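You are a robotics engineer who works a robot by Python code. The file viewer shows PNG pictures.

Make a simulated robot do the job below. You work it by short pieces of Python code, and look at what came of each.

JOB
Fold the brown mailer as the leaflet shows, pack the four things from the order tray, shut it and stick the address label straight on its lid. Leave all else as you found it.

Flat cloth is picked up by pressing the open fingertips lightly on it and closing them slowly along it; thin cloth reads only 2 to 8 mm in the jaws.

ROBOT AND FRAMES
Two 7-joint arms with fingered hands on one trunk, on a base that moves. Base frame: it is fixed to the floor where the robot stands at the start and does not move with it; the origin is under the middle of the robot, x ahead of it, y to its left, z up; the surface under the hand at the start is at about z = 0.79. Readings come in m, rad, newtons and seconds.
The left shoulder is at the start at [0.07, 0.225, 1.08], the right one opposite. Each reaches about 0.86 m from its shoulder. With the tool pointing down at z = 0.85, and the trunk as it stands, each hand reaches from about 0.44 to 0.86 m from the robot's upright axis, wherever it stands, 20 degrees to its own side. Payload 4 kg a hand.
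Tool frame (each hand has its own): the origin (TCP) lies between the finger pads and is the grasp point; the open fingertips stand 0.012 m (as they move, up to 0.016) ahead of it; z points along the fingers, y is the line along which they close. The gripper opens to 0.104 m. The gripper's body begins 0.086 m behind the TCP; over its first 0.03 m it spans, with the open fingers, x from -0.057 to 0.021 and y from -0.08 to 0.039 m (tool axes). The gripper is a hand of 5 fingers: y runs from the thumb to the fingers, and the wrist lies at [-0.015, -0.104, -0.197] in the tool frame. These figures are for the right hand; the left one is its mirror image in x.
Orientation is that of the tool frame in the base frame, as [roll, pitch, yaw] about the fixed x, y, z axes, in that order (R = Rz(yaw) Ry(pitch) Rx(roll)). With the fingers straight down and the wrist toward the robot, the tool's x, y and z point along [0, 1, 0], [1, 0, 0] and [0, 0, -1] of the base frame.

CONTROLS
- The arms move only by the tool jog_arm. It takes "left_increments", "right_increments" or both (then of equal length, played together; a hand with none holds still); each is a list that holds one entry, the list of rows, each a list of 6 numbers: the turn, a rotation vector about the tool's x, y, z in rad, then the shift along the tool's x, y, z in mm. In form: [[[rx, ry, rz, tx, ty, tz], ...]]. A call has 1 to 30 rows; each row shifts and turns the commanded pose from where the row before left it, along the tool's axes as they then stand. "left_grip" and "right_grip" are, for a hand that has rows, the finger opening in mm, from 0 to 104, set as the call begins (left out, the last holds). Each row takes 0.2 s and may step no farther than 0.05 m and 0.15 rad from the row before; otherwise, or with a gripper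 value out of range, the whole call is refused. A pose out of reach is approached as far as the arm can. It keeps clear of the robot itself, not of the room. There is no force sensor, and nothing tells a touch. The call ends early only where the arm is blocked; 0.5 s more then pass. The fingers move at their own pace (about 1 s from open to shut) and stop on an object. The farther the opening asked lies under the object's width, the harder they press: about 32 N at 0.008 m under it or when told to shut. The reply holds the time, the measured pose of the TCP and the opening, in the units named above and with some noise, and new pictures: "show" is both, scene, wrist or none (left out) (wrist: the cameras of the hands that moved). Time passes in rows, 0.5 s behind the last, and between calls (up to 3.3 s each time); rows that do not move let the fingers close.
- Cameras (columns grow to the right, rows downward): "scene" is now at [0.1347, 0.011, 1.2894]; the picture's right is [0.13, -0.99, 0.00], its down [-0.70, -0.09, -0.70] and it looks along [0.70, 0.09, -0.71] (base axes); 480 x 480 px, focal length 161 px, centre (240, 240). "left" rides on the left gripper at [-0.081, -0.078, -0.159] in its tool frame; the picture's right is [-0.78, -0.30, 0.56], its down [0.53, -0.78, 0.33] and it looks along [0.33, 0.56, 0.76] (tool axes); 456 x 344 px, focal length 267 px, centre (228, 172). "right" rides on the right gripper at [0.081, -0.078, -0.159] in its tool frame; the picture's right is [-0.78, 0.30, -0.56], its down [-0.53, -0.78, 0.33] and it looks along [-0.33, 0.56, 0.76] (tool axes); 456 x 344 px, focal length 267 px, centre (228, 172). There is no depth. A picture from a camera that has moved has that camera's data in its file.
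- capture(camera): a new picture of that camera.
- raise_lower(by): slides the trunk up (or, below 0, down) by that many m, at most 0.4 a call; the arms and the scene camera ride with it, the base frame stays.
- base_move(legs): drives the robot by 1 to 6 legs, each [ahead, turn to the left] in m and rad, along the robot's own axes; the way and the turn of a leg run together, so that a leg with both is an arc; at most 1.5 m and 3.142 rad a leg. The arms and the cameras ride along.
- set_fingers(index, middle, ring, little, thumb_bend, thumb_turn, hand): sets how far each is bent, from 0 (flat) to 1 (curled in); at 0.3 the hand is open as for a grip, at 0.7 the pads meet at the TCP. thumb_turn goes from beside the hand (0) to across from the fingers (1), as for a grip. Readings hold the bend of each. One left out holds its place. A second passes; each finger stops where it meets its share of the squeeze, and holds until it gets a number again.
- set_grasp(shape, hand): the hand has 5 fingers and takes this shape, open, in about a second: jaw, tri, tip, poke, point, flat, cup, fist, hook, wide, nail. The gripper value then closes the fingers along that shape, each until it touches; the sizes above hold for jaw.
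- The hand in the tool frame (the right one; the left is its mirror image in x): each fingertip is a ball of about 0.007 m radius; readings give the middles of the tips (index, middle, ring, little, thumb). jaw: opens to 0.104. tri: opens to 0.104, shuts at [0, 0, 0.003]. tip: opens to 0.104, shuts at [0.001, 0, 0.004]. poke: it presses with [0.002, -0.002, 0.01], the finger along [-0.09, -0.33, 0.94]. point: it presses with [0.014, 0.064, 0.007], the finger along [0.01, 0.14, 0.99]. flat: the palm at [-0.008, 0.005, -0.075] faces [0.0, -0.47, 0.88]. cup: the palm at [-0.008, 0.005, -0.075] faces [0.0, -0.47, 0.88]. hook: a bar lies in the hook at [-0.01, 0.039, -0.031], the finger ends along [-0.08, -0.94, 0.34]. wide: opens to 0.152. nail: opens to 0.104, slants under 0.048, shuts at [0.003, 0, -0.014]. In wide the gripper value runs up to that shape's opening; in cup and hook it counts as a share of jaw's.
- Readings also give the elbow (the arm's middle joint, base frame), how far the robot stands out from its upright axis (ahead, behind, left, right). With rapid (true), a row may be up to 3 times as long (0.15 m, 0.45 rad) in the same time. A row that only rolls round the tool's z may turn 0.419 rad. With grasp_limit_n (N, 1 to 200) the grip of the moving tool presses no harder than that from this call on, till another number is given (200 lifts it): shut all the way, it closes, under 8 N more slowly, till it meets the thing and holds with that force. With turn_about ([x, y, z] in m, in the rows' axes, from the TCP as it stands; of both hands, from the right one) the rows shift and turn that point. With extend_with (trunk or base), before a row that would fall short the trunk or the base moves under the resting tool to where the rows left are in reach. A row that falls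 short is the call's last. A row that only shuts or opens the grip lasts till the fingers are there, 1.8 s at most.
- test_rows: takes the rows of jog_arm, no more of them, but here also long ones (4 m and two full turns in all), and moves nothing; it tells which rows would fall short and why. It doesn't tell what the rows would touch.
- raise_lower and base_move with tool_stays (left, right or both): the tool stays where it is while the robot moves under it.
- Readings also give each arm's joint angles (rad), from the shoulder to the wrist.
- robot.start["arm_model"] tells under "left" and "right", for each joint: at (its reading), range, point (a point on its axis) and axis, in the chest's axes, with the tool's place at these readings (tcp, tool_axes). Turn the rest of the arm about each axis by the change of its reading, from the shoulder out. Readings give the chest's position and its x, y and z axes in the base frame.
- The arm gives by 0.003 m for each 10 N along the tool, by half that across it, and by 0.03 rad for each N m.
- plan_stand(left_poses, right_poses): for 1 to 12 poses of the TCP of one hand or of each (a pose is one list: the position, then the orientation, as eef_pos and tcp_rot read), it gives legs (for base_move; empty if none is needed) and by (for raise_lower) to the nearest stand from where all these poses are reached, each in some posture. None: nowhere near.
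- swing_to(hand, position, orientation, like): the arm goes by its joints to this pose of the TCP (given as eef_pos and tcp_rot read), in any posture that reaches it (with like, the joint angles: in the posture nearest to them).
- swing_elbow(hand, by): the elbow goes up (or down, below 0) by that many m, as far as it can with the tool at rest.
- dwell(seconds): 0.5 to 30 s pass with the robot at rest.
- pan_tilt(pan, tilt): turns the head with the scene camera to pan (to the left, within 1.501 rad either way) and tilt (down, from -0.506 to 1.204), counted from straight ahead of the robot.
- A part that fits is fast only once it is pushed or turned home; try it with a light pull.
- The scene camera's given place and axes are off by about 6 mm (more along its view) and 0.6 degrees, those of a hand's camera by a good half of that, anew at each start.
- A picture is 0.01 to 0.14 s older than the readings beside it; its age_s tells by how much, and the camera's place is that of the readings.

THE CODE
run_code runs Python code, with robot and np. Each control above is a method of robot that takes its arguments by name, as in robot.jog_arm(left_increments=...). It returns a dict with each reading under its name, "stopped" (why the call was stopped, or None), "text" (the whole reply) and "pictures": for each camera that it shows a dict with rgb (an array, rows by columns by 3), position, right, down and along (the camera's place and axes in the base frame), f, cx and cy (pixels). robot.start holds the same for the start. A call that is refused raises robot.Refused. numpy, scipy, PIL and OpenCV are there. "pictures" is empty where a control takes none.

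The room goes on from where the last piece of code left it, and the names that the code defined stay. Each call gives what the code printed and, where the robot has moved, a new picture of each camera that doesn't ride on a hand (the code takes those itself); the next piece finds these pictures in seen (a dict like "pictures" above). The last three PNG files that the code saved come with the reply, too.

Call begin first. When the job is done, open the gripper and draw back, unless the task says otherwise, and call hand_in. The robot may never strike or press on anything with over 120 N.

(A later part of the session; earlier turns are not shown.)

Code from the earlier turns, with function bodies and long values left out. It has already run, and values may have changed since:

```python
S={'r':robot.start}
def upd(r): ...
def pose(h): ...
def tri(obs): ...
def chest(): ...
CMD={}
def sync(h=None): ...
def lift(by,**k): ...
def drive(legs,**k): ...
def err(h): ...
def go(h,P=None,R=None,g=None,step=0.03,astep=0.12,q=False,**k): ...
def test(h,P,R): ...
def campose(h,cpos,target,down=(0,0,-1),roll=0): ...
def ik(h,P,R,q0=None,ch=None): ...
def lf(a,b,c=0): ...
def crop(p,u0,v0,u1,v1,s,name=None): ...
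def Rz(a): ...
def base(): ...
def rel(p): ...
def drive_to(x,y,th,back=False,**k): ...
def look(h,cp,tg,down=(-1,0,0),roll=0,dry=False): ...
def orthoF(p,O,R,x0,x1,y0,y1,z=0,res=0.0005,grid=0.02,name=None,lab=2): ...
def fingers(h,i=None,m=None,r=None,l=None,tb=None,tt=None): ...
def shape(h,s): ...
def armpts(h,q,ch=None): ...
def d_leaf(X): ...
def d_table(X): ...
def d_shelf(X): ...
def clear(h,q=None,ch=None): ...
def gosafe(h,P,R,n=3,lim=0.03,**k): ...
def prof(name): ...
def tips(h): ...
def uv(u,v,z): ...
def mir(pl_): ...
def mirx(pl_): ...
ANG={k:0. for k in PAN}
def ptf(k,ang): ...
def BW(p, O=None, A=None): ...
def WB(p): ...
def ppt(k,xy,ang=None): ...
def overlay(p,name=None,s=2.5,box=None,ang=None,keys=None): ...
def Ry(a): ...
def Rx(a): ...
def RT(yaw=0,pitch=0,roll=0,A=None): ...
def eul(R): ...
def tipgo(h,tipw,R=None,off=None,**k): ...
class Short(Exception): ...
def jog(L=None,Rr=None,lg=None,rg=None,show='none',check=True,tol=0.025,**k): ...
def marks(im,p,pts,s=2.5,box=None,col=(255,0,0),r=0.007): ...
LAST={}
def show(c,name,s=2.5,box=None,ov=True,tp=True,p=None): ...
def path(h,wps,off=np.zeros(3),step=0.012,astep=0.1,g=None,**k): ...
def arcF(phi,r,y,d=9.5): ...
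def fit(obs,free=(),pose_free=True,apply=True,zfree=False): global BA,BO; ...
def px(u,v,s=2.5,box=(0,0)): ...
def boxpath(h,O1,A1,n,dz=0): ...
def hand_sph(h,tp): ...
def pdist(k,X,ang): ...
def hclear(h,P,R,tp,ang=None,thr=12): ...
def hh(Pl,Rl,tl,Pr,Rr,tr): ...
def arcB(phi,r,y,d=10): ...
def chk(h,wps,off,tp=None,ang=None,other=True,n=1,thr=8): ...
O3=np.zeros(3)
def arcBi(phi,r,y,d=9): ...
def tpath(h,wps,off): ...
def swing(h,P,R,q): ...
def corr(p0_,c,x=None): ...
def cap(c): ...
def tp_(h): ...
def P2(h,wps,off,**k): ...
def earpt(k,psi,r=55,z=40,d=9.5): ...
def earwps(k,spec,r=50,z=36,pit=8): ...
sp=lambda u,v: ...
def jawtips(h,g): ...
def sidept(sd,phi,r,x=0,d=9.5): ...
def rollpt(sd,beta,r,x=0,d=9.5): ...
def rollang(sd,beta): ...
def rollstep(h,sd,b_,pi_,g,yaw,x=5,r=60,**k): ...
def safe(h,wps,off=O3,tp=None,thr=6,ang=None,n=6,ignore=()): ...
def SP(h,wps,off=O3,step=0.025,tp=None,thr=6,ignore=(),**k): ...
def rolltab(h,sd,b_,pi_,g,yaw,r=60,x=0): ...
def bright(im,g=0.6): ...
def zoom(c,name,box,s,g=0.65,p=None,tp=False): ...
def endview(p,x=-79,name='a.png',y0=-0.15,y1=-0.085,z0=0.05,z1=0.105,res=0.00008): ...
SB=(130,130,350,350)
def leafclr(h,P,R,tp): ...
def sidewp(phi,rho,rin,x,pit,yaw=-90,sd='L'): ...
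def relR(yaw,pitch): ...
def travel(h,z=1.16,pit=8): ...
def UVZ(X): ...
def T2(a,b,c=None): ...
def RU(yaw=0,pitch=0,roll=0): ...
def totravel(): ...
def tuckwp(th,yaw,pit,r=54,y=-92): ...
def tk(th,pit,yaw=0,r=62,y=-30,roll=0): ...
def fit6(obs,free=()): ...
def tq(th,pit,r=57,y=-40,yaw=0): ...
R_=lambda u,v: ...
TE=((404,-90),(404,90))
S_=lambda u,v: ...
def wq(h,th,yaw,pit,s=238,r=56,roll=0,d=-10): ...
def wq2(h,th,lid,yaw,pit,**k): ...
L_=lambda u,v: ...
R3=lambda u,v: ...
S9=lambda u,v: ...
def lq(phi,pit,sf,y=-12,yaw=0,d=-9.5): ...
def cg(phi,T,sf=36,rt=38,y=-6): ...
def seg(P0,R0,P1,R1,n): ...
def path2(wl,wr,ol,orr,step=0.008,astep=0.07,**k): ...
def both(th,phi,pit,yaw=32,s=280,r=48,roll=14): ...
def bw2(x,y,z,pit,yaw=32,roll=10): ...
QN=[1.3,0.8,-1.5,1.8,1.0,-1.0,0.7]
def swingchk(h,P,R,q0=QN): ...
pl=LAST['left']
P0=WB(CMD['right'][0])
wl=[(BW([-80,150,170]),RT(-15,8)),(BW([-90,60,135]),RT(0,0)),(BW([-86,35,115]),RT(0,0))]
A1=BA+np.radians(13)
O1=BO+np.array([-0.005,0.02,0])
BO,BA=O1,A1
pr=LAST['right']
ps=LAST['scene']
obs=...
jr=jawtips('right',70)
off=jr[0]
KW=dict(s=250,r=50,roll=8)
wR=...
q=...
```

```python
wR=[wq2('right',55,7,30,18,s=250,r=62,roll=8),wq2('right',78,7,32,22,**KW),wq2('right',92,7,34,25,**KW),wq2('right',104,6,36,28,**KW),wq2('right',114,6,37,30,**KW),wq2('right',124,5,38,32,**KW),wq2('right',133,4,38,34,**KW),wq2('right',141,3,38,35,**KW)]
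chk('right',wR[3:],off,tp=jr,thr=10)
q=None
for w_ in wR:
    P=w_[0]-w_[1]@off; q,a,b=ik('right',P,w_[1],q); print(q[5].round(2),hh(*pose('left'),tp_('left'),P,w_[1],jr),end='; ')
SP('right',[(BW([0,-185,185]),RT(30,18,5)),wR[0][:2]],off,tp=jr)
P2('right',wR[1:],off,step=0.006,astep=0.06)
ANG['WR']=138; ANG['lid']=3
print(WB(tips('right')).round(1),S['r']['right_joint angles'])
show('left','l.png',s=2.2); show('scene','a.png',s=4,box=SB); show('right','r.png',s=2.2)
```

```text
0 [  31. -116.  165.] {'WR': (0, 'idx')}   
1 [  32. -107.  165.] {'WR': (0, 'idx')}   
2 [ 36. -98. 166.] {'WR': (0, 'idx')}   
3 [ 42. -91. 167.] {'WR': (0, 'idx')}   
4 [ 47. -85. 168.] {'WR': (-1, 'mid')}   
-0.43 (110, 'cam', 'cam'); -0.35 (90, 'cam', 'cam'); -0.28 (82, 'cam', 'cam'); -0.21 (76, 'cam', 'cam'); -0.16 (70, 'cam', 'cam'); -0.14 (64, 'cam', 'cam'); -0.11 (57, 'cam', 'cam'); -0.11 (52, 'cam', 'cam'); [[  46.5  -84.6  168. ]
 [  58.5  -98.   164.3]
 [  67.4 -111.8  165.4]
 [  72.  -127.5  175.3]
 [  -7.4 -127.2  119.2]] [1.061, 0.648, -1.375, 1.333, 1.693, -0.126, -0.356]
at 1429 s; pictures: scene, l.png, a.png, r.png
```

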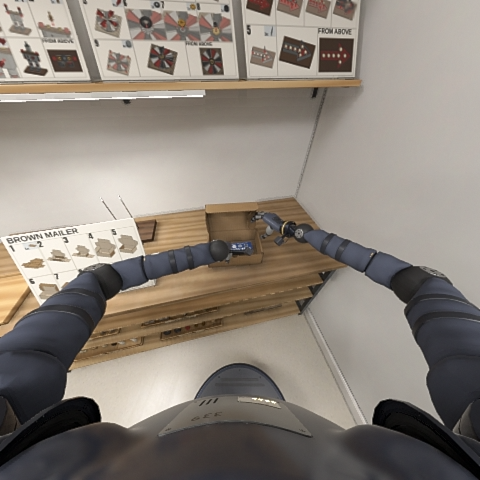

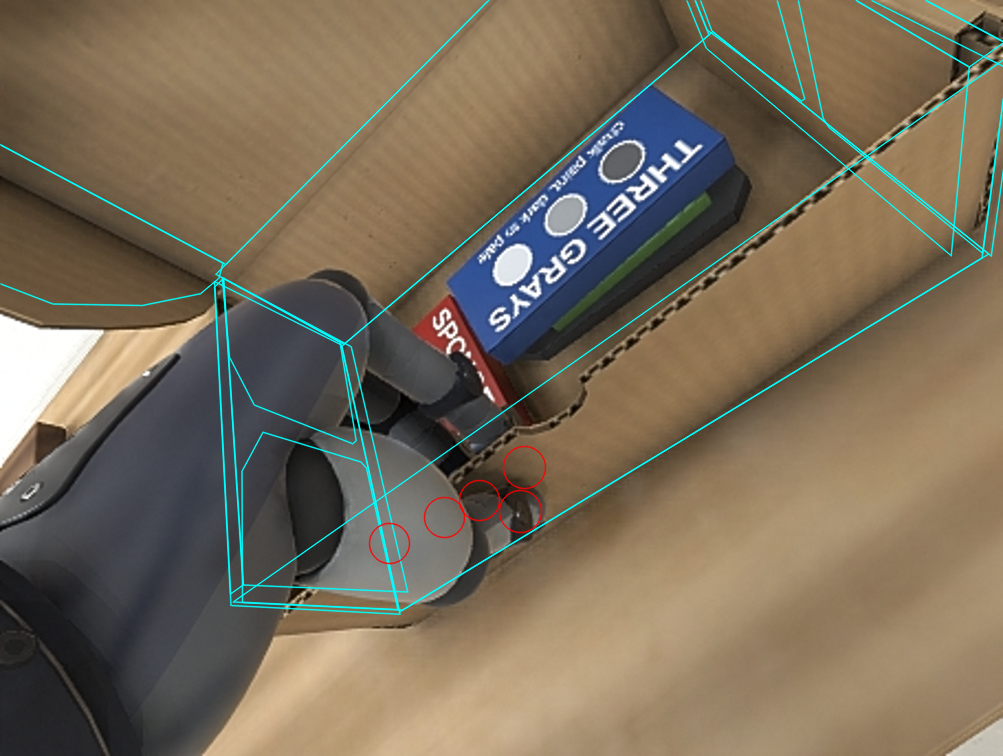

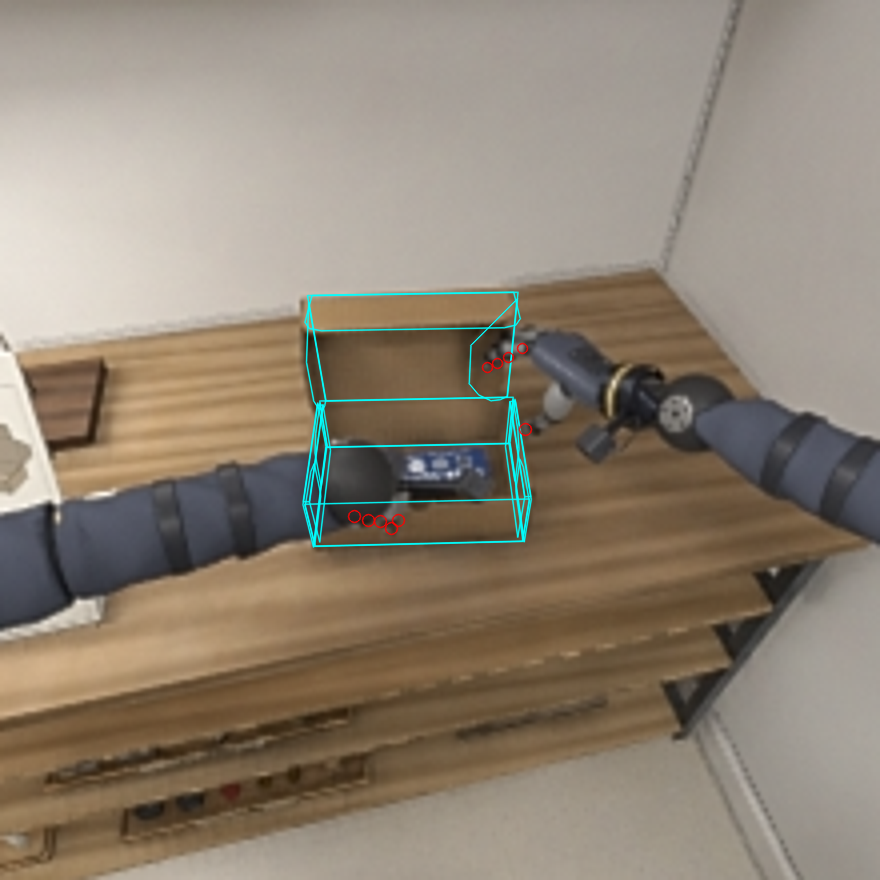

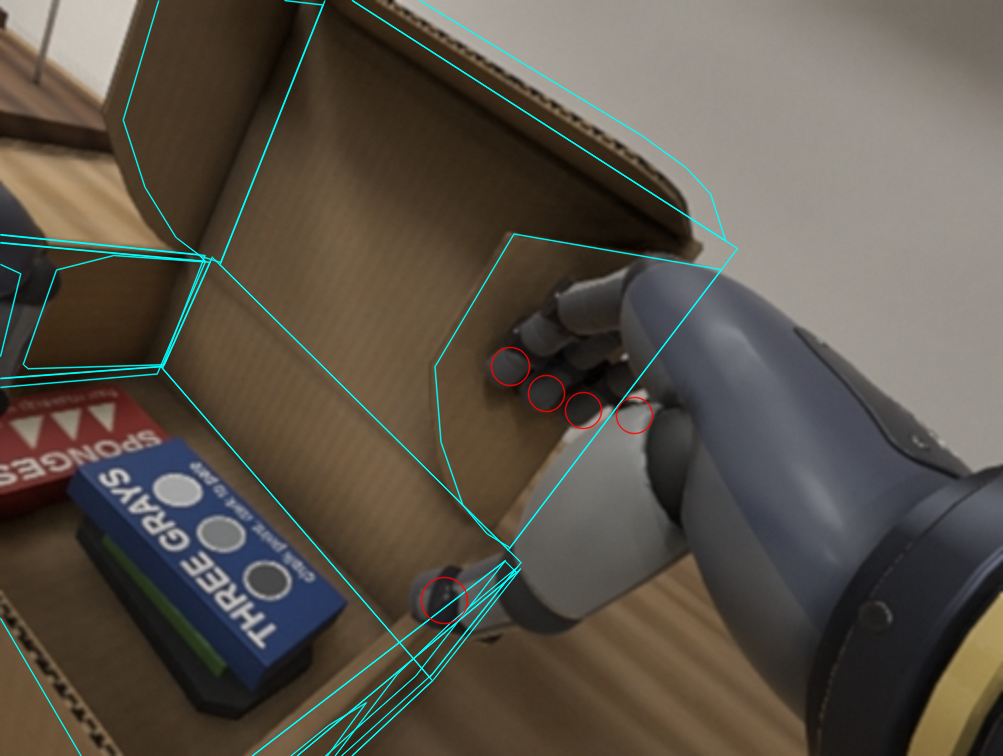

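```python
P2('right',[wq2('right',128,5,38,32,**KW),wq2('right',112,6,37,30,**KW),wq2('right',92,7,34,25,**KW),wq2('right',72,7,32,22,s=250,r=58,roll=8)],off,step=0.01)
ANG['WR']=92; ANG['lid']=5
SP('right',[(BW([-10,-180,185]),RT(30,17,3)),(BW([-25,-200,205]),RT(28,16))],off)
go('left',CMD['left'][0]+[0,0,0.006],step=0.003,q=True)
go('left',g=45,q=True); upd(robot.dwell(seconds=0.5))
P0=WB(CMD['left'][0])
P2('left',[(BW([P0[0],P0[1],120]),None)],O3,step=0.015)
SP('left',[(BW([-100,120,170]),RT(-15,8)),(BW([-55,215,190]),RT(-35,18))])
print(S['r']['left_joint angles'],S['r']['right_joint angles'])
show('left','l.png',s=2.2); show('scene','a.png',s=4,box=SB); show('right','r.png',s=2.2)
```

```text
[1.243, 1.117, -1.461, 1.773, 1.244, -0.468, 0.176] [1.21, 0.993, -1.374, 1.777, 1.021, -0.623, 0.433]
at 1440 s; pictures: scene, l.png, a.png, r.png
```

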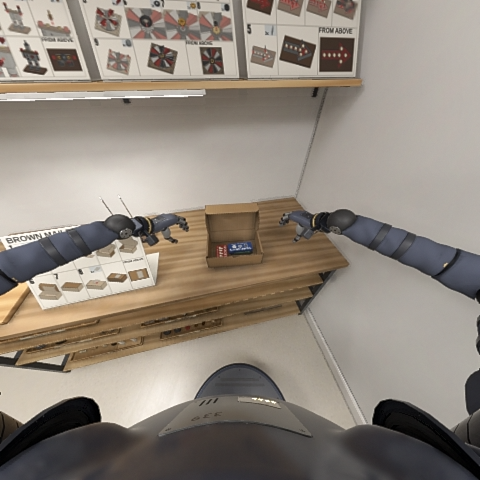

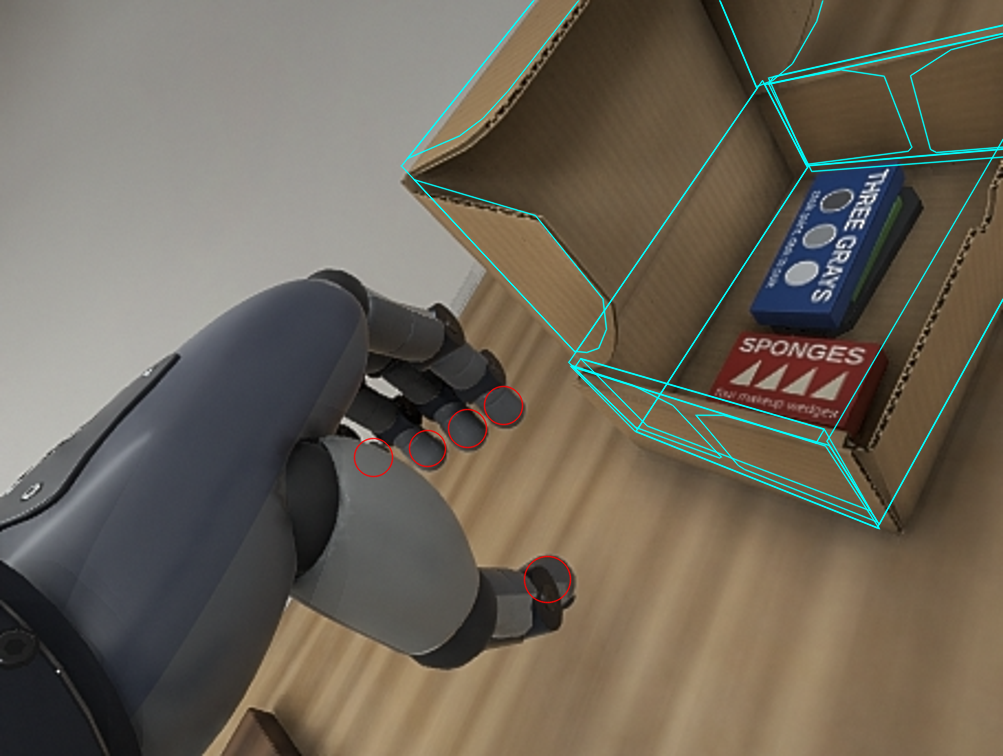

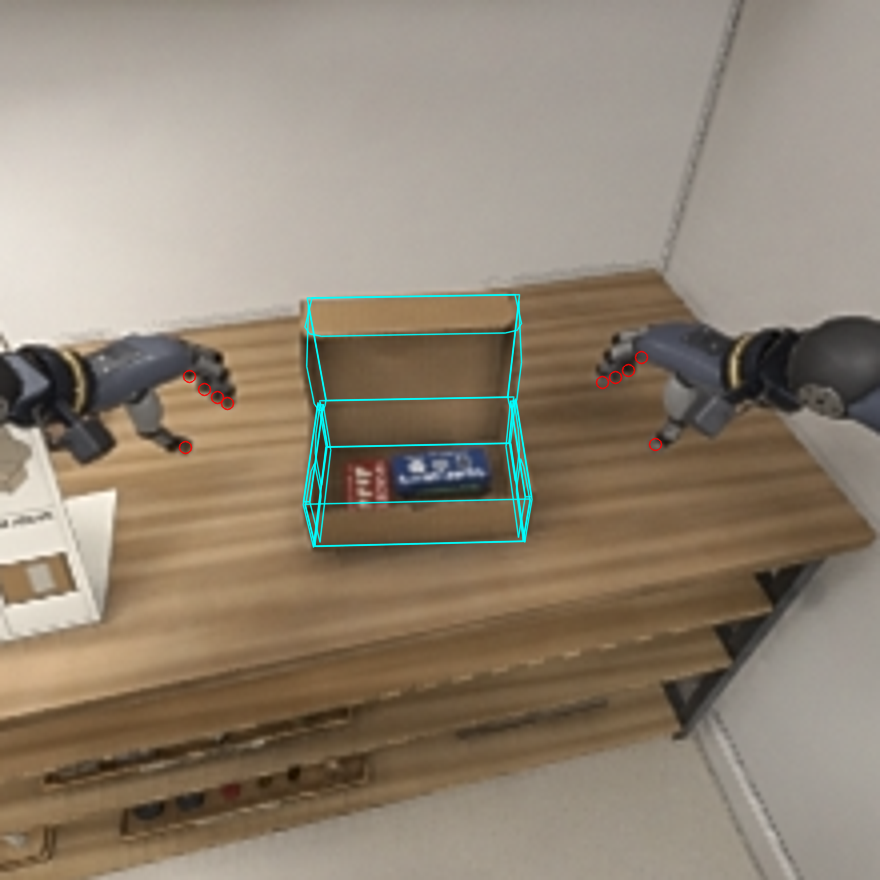

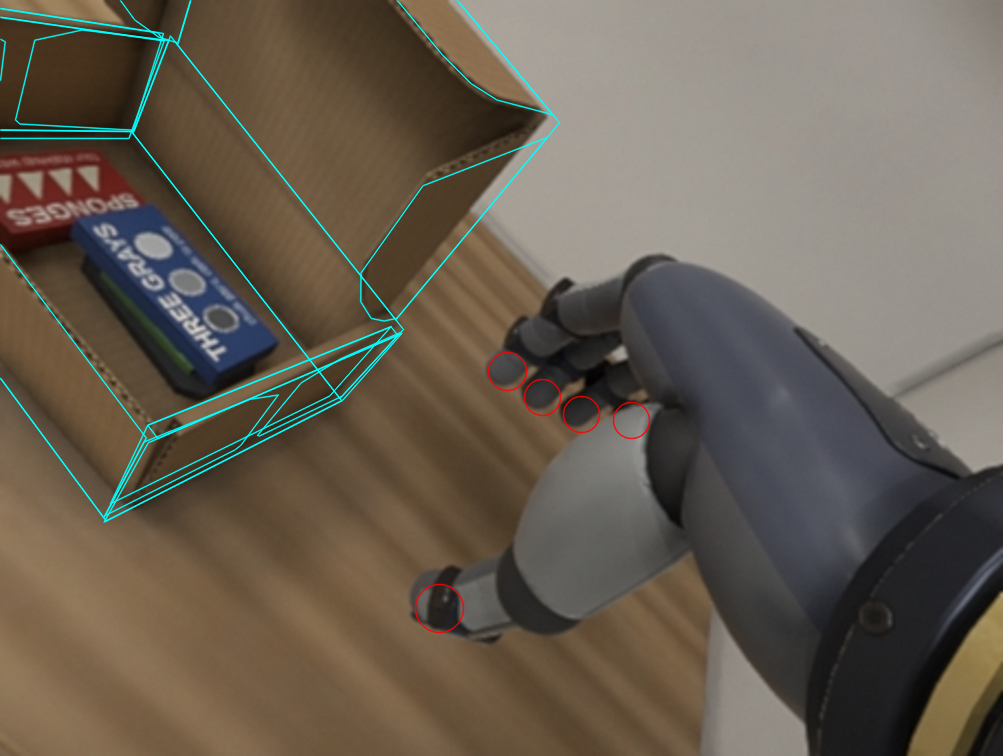

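```python
pr=LAST['right']; ps=LAST['scene']; pl=LAST['left']
obs=[(pl,'base',(-84,129,-2),R_(901,532)),(pl,'L',(-83,211,-1.5),R_(850,452)),(pl,'L',(83,211,-1.5),R_(574,378)),(pl,'lid',(326,118),R_(402,181)),(pl,'base',(81,-120),R_(797,172)),(pl,'WL',(291,192),R_(540,218)),(pl,'WL',(234,192),R_(612,303)),(pl,'T',TE,R_(540,60)),
(pr,'base',(-84,-129,-2),R_(125,503)),(pr,'lid',(326,-118),R_(547,120)),(pr,'R',(-83,-211,-1.5),R_(177,430)),(pr,'WR',(291,-192),R_(428,178)),(pr,'R',(83,-211,-1.5),R_(392,324)),
(ps,'F',(-165.5,127),S_(304,506)),(ps,'F',(-165.5,-127),S_(530,494)),(ps,'base',(-84,128,-2),S_(315,549)),(ps,'base',(-84,-128,-2),S_(524,536)),(ps,'lid',(326,116),S_(302,301)),(ps,'lid',(326,-116),S_(513,292))]
fit(obs,free=('lid','WL','WR','T'))
print(BO,np.degrees(BA))
KG=dict(sf=13,rt=42)
for phi,T in [(6,100),(12,102),(18,104),(30,104),(45,104),(55,104),(62,105),(68,105)]:
    P,R,a,g,pit=cg(phi,T,**KG); q,e1,e2=ik('right',P,R,QN)
    print(phi,T,WB(P).round(),round(g,1),round(pit,1),q.round(2),round(e1,4),hclear('right',P,R,jawtips('right',g),a,8))
show('left','l.png',s=2.2,p=pl); show('right','r.png',s=2.2,p=pr)
```

```text
shift [ 0.   3.5  3.7 -0. ] {'lid': np.float64(5.4), 'WL': np.float64(92.8), 'WR': np.float64(91.5), 'T': np.float64(83.8)} res [-0.3  1.5 -2.4 -0.9 -2.1  1.4 -2.  -1.7 -3.6  4.4  1.7  0.5 -0.4  0.5 -0.  -1.1  7.3  2.9 -5.  -1.7  4.1 -0.4  0.4  4.8 -1.6  0.2  0.7  0.3 -0.4
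 -0.1  1.1  0.2  0.2 -0.4  0.2 -1.1 -0.3]
[ 0.7487 -0.4382  0.793 ] 12.589247597717277
6 100 [ 62.  -6. 241.] 39.6 -13.0 [ 1.57 -0.31 -1.33  0.13  1.19 -1.19  0.37] 0.0031 {'lid': (-1, 'idx'), 'T': (1, 'thumb')}
12 102 [ 46.  -6. 237.] 39.3 -5.5 [ 1.52 -0.01 -1.45  0.8   1.08 -1.21  0.76] 0.0 {'lid': (-1, 'idx'), 'T': (1, 'thumb')}
18 104 [ 30.  -6. 231.] 38.9 2.1 [ 1.48  0.12 -1.48  1.11  0.9  -1.19  0.99] 0.0 {'lid': (-1, 'idx'), 'T': (1, 'thumb')}
30 104 [  1.  -6. 216.] 38.9 14.1 [ 1.36  0.25 -1.47  1.45  0.54 -1.22  1.24] 0.0 {'lid': (-1, 'idx'), 'T': (1, 'thumb')}
45 104 [-31.  -6. 190.] 38.9 29.1 [ 1.15  0.32 -1.47  1.68  0.04 -1.28  1.43] 0.0 {'lid': (-1, 'idx'), 'T': (1, 'thumb')}
55 104 [-47.  -6. 168.] 38.9 39.1 [ 1.03  0.34 -1.52  1.72 -0.29 -1.29  1.56] 0.0 {'lid': (-1, 'idx'), 'T': (1, 'thumb')}
62 105 [-56.  -6. 151.] 38.7 46.9 [ 0.98  0.34 -1.61  1.69 -0.51 -1.31  1.7 ] 0.0 {'lid': (-2, 'idx'), 'T': (1, 'thumb')}
68 105 [-63.  -6. 135.] 38.7 52.9 [ 0.98  0.32 -1.72  1.63 -0.66 -1.36  1.84] 0.0 {'lid': (-2, 'idx'), 'T': (1, 'thumb')}
at 1440 s; pictures: l.png, r.png
```

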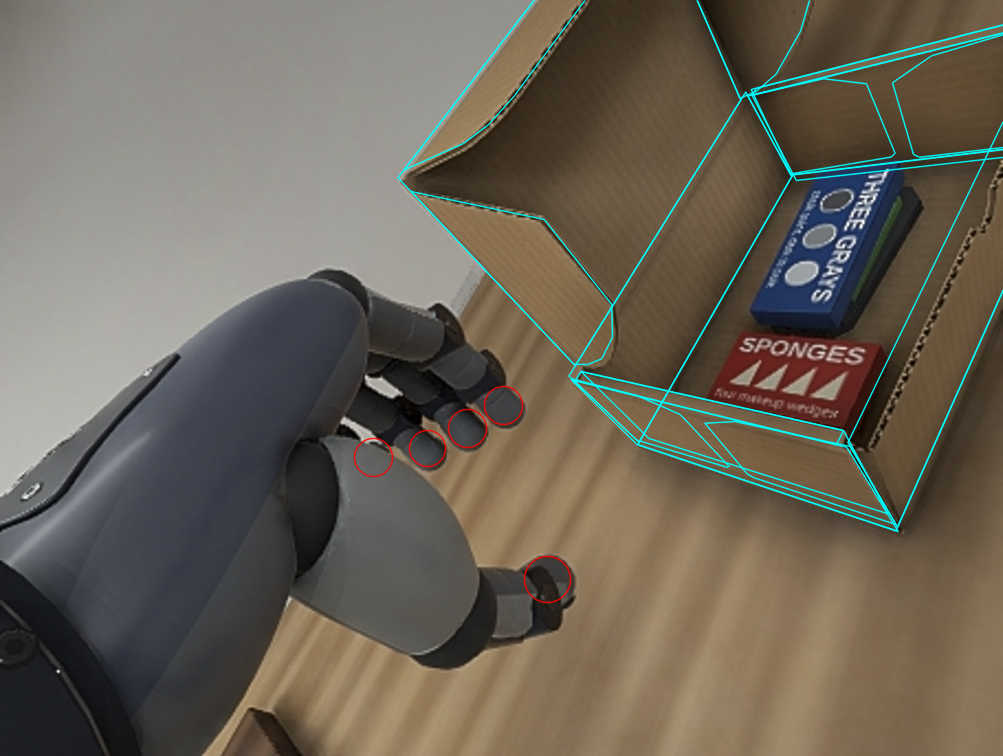

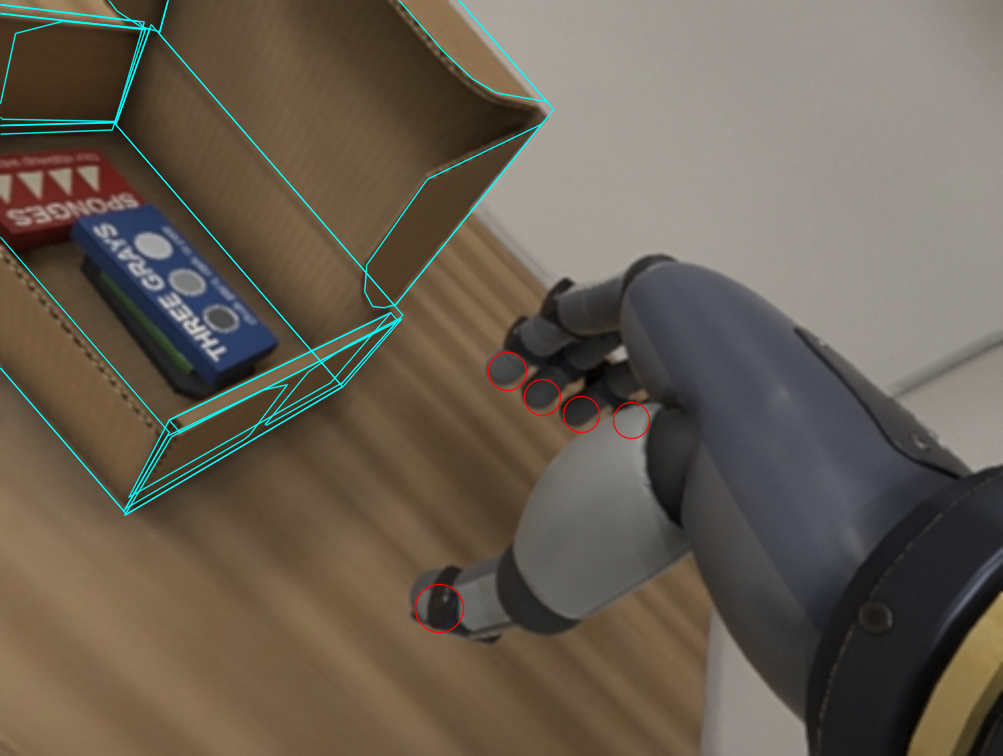

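```python
jt=jawtips('right',42)
w=[(BW([0,-150,280]),RT(15,8)),(BW([58,-6,290]),RT(0,0))]
chk('right',w,O3,tp=jt); 
w2=[(BW([60,-6,255]),RT(0,-4)),(BW([56,-6,238]),RT(0,-5))]+[cg(p_,T_,sf=s_,rt=42)[:2] for p_,T_,s_ in [(13,104,15),(18,104,17),(23,104,19),(28,104,21),(32,104,22)]]
print(tpath('right',w+w2,O3),[WB(x[0]).round() for x in w2])
SP('right',w,g=42,tp=jt)
P2('right',w2,O3,step=0.005,astep=0.05)
ANG['lid']=32; ANG['T']=104
print(WB(tips('right')).round(1),err('right'))
show('left','l.png',s=2.2); show('scene','a.png',s=4,box=SB); show('right','r.png',s=2.2)
```

```text
0 [   0. -150.  280.] {}   
1 [ 58.  -6. 290.] {}   
every row is in reach [array([ 60.,  -6., 255.]), array([ 56.,  -6., 238.]), array([ 44.,  -6., 235.]), array([ 31.,  -6., 229.]), array([ 19.,  -6., 223.]), array([  8.,  -6., 216.]), array([ -1.,  -6., 210.])]
[[ 25.8   0.2 209.6]
 [ 25.6 -16.2 210. ]
 [ 26.8 -34.2 214.4]
 [ 25.9 -48.2 225.9]
 [-30.5  -5.3 204.1]] (array([-1.3,  0.1,  0.6]), array([ 0.2,  0.2, -0. ]))
at 1449 s; pictures: scene, l.png, a.png, r.png
```

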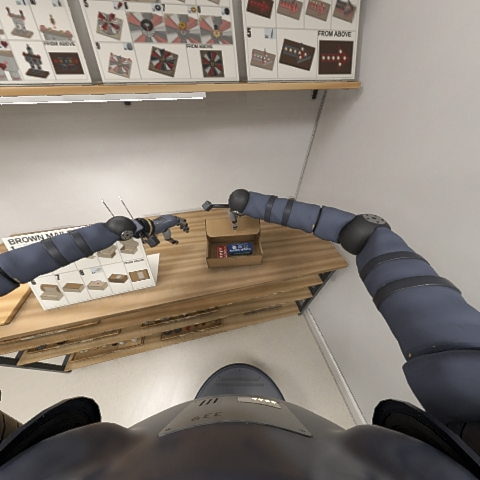

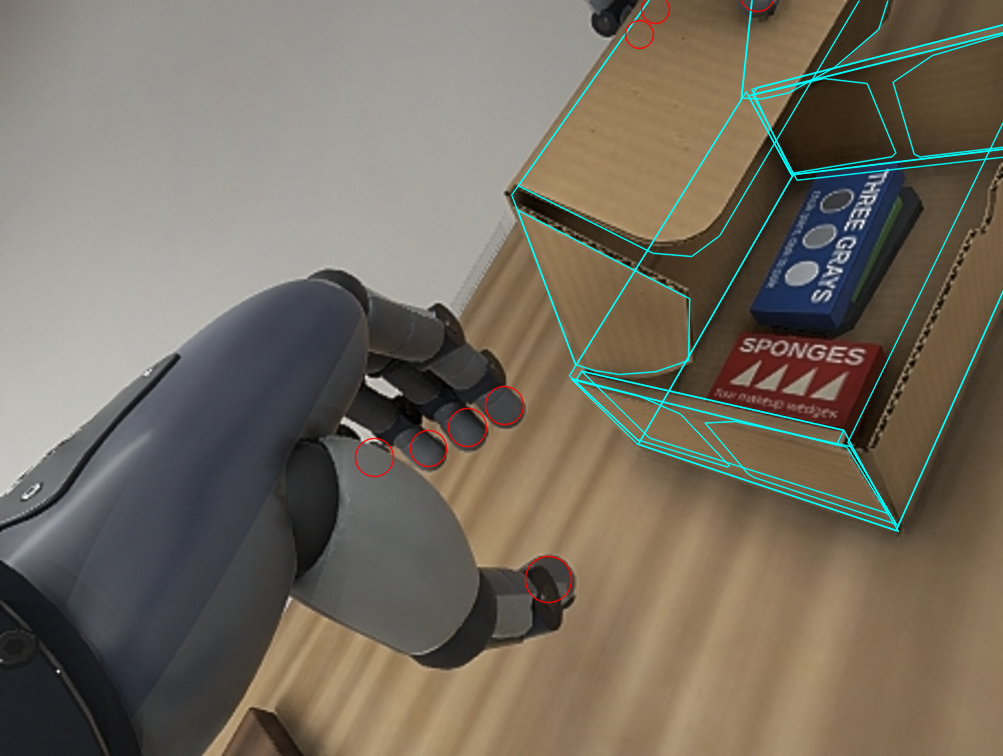

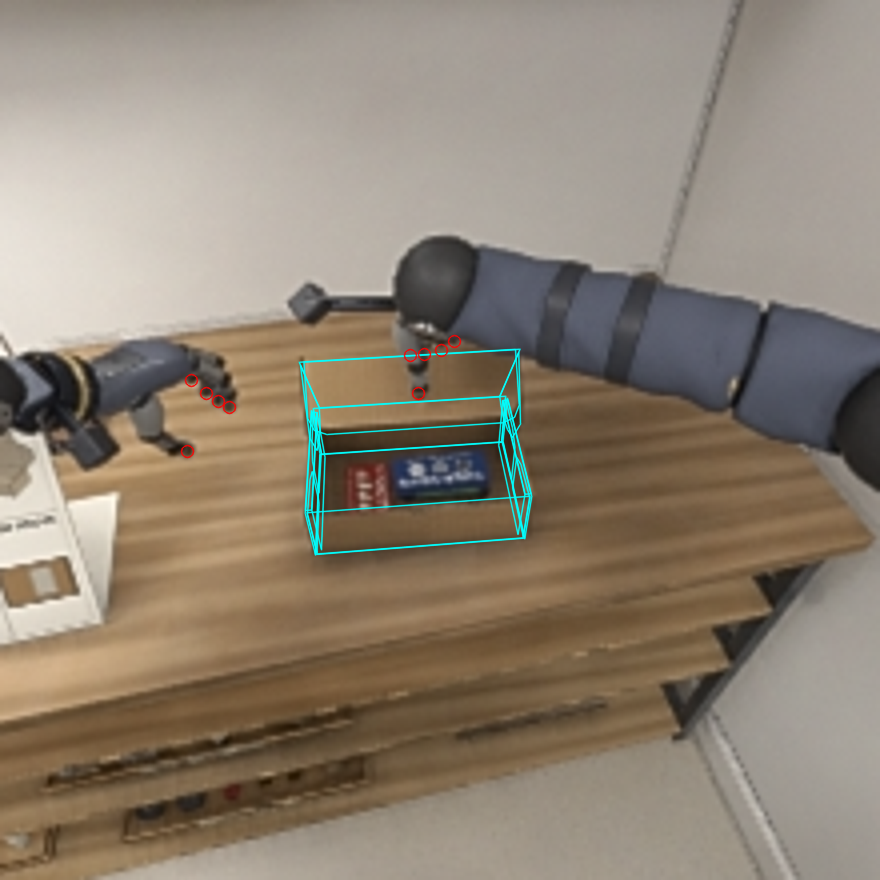

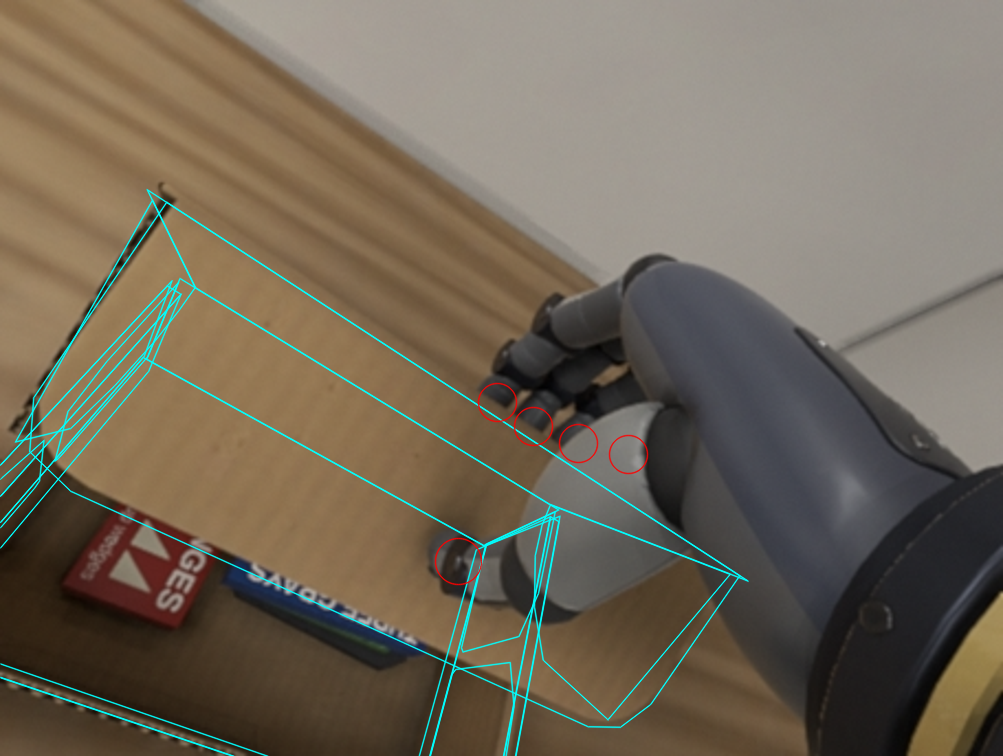

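```python
w3=[cg(p_,104,sf=23,rt=42)[:2] for p_ in (37,42,47,52,56,60)]
print(tpath('right',w3,O3))
P2('right',w3,O3,step=0.005,astep=0.05)
ANG['lid']=60
print(WB(tips('right')).round(1),err('right'))
for P,R in [(BW([-20,215,150]),RT(-65,12)),(BW([-45,215,140]),RT(-65,20)),(BW([-60,210,130]),RT(-55,20))]:
    q,a,b=ik('left',P,R); c=P+R@np.array([-0.081,-0.078,-0.159])
    d=R.T@(BW([-85,100,85])-c); uv_=(228+267*(d@[-0.78,-0.30,0.56])/(d@[.33,.56,.76]),172+267*(d@[0.53,-0.78,0.33])/(d@[.33,.56,.76]))
    print(round(a,4),q.round(2),clear('left',q)['leaf'],leafclr('left',P,R,tp_('left')),WB(c).round(),np.round(uv_),hh(P,R,tp_('left'),*pose('right'),tp_('right')))
show('left','l.png',s=2.2); show('scene','a.png',s=4,box=SB); show('right','r.png',s=2.2)
```

```text
every row is in reach
[[-25.5   0.3 166.1]
 [-25.8 -16.1 166.5]
 [-26.7 -34.1 171. ]
 [-32.6 -48.2 180.7]
 [-73.1  -5.5 135.7]] (array([-1.2,  0. ,  0.4]), array([0.1, 0.2, 0.3]))
0.0 [ 1.06  0.87 -1.14  1.29  1.9  -0.89 -0.93] (0.029, 'fore') (0.029, 'wrist') [-140.  280.  289.] [348. 125.] (164, 'idx', 'idx')
0.0 [ 0.87  0.94 -0.99  1.4   2.01 -0.8  -1.06] (0.031, 'hand') (0.031, 'wrist') [-172.  296.  263.] [326. 138.] (169, 'idx', 'idx')
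0.0 [ 0.88  1.04 -1.14  1.59  1.87 -0.52 -0.77] (0.057, 'hand') (0.062, 'wrist') [-200.  268.  253.] [324. 139.] (139, 'cam', 'cam')
at 1453 s; pictures: scene, l.png, a.png, r.png
```

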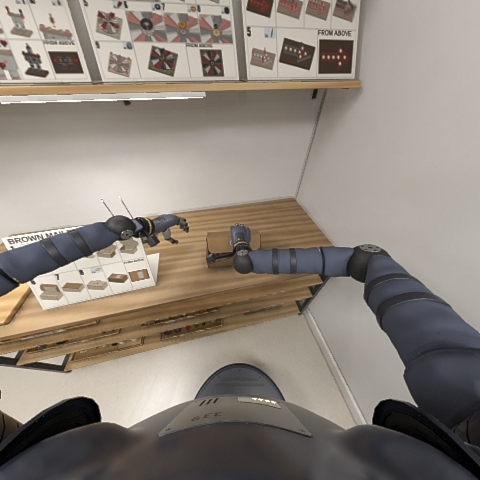

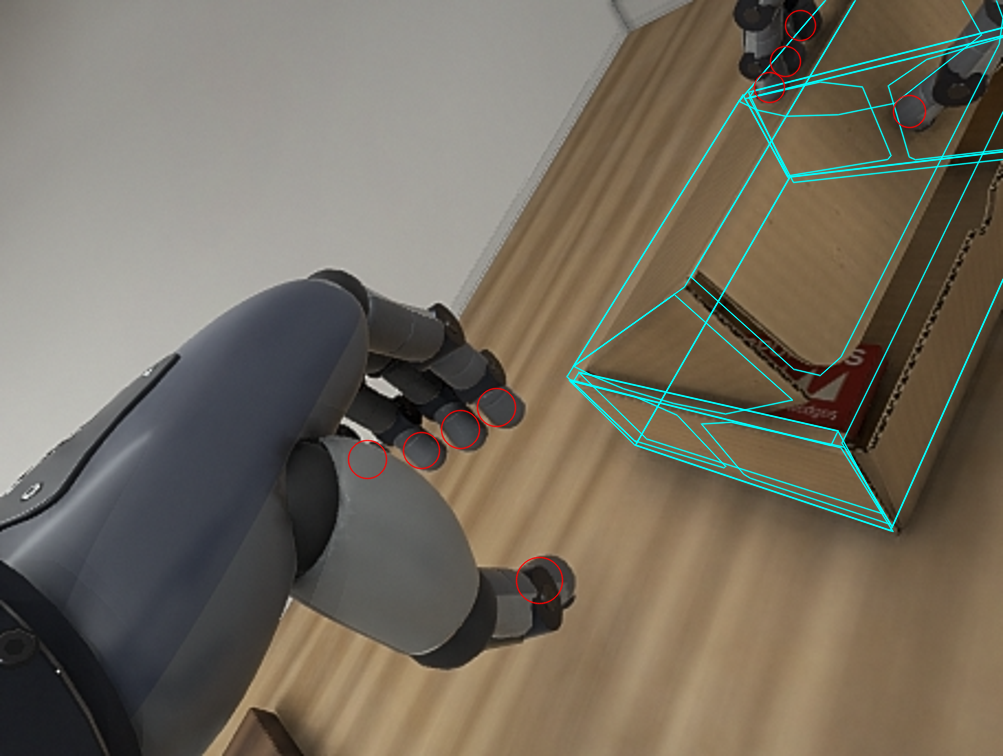

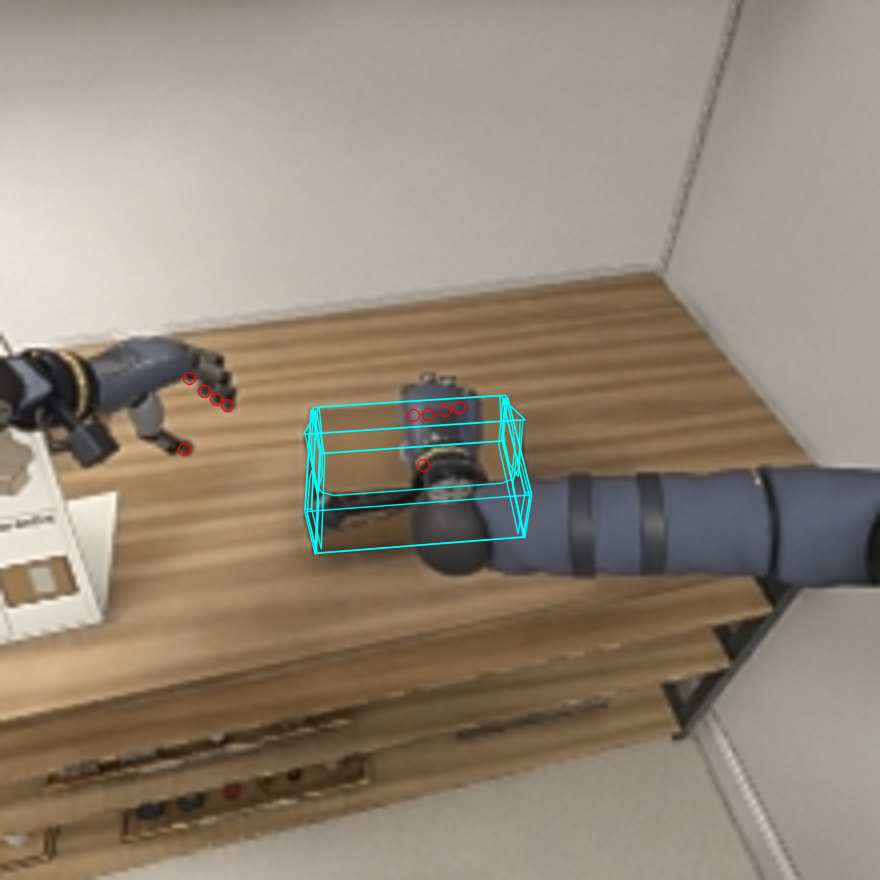

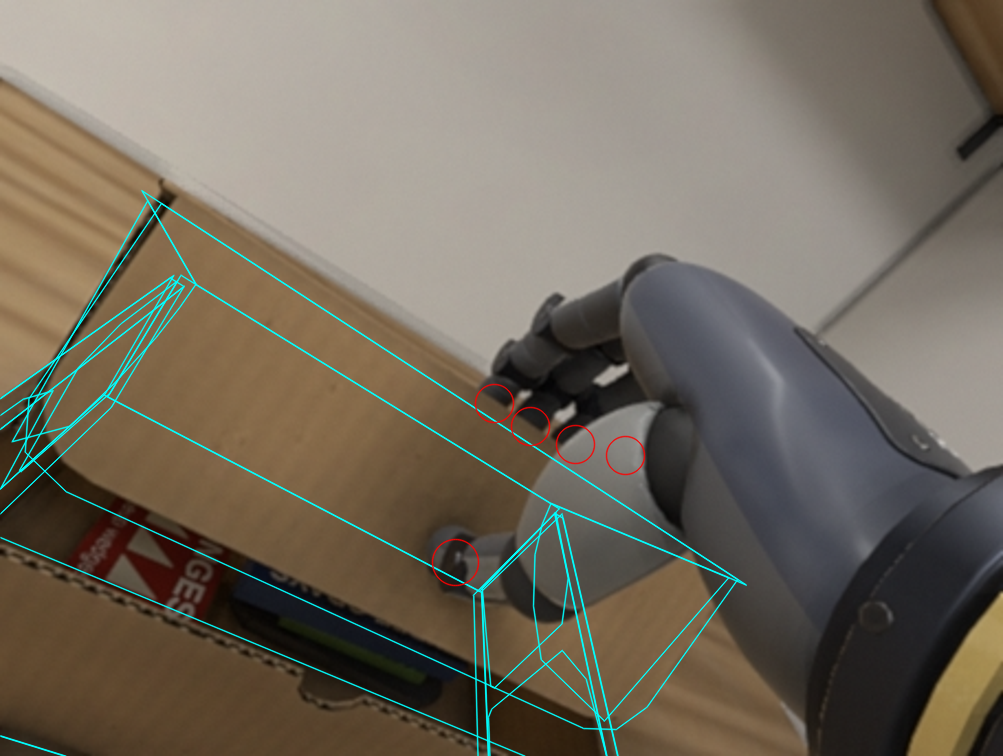

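```python
w4=[cg(p_,104,sf=23,rt=42)[:2] for p_ in (64,68,71,74)]
print(tpath('right',w4,O3))
P2('right',w4,O3,step=0.004,astep=0.05)
ANG['lid']=74
print(WB(tips('right')).round(1),err('right'))
zoom('left','l.png',(230,0,456,260),3.6); zoom('right','r.png',(0,0,456,344),2.2)
```

```text
every row is in reach
[[-41.2   1.4 136.1]
 [-43.  -14.8 136.3]
 [-45.  -32.8 140.5]
 [-53.2 -46.8 148.6]
 [-81.3  -4.2  94.9]] (array([-1.9,  1.2, -0.5]), array([-0.1,  0.1,  0.1]))
at 1456 s; pictures: scene, l.png, r.png
```

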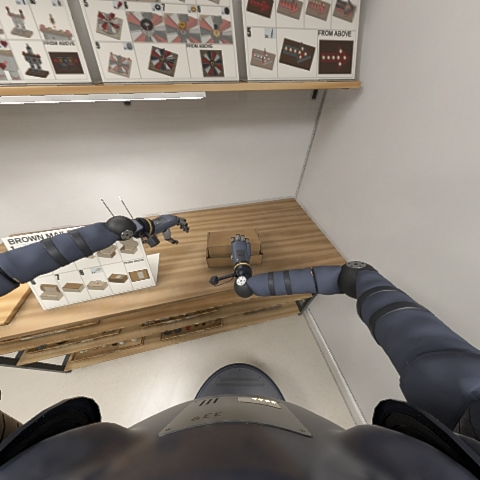

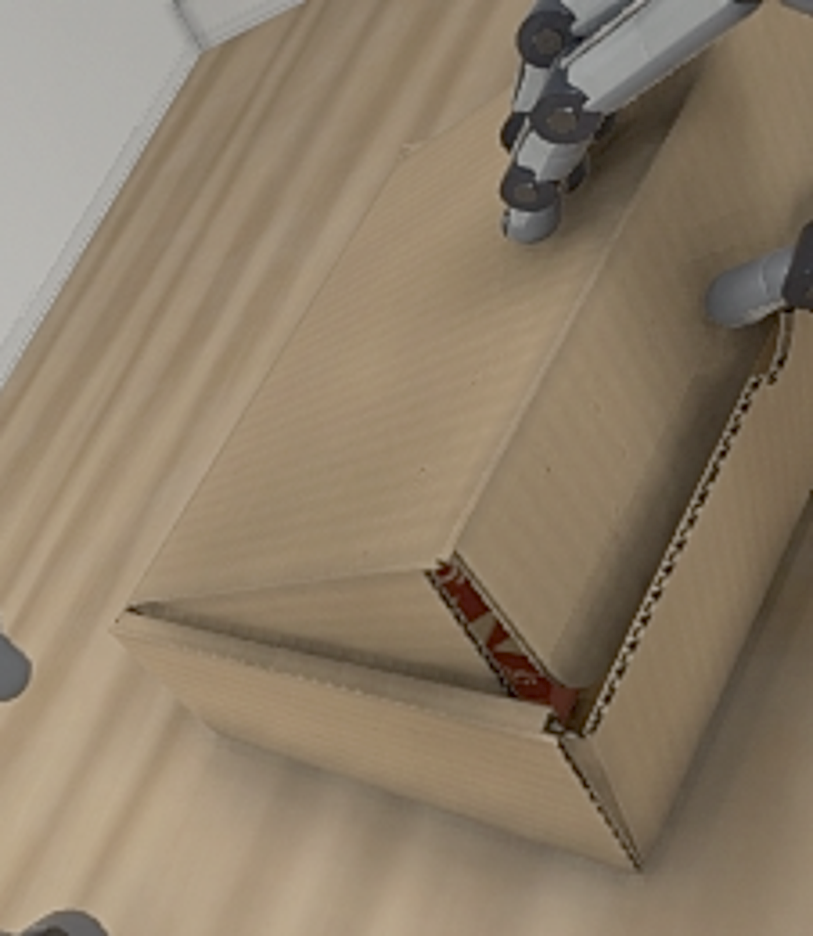

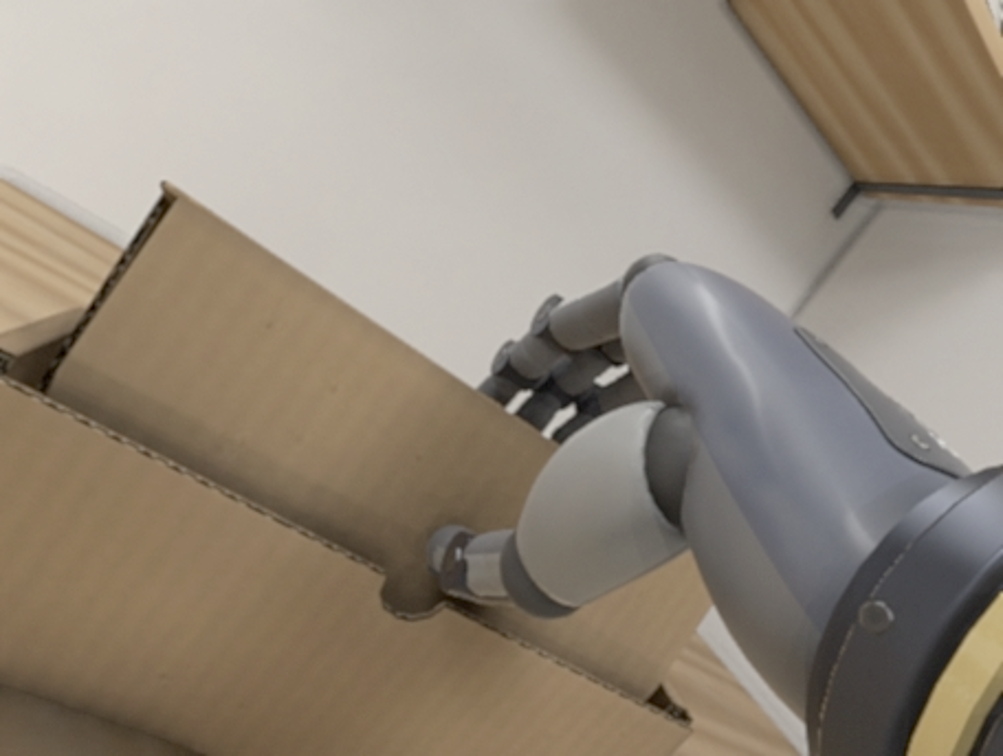

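```python
jt=jawtips('right',42); off=jt[1]
w5=[lq(74,35,24,y=-17),lq(74,20,24,y=-17),lq(75,8,24,y=-17),lq(80,5,24,y=-17),lq(85,3,24,y=-17),lq(89,2,24,y=-17),lq(92,2,24,y=-17)]
print([WB(x[0]).round() for x in w5],WB(CMD['right'][0]+CMD['right'][1]@off).round(1)); print(tpath('right',w5,off))
P2('right',w5,off,step=0.005,astep=0.08)
ANG['lid']=92; ANG['T']=88
print(WB(tips('right')).round(1),err('right'))
zoom('left','l.png',(230,0,456,260),3.6); zoom('right','r.png',(0,0,456,344),2.2); show('scene','a.png',s=4,box=SB)
```

```text
[array([-40., -17., 137.]), array([-40., -17., 137.]), array([-41., -17., 135.]), array([-44., -17., 123.]), array([-47., -17., 112.]), array([-49., -17., 102.]), array([-50., -17.,  95.])] [-41.5 -17.5 137.2]
every row is in reach
[[ -50.1    1.    93.9]
 [ -50.3  -15.6   94.9]
 [ -48.7  -33.6   99.2]
 [ -48.6  -47.6  110.7]
 [-106.7   -4.9   93.9]] (array([-0.2,  0.3,  0. ]), array([0.2, 0.1, 0.1]))
at 1461 s; pictures: scene, l.png, r.png, a.png
```

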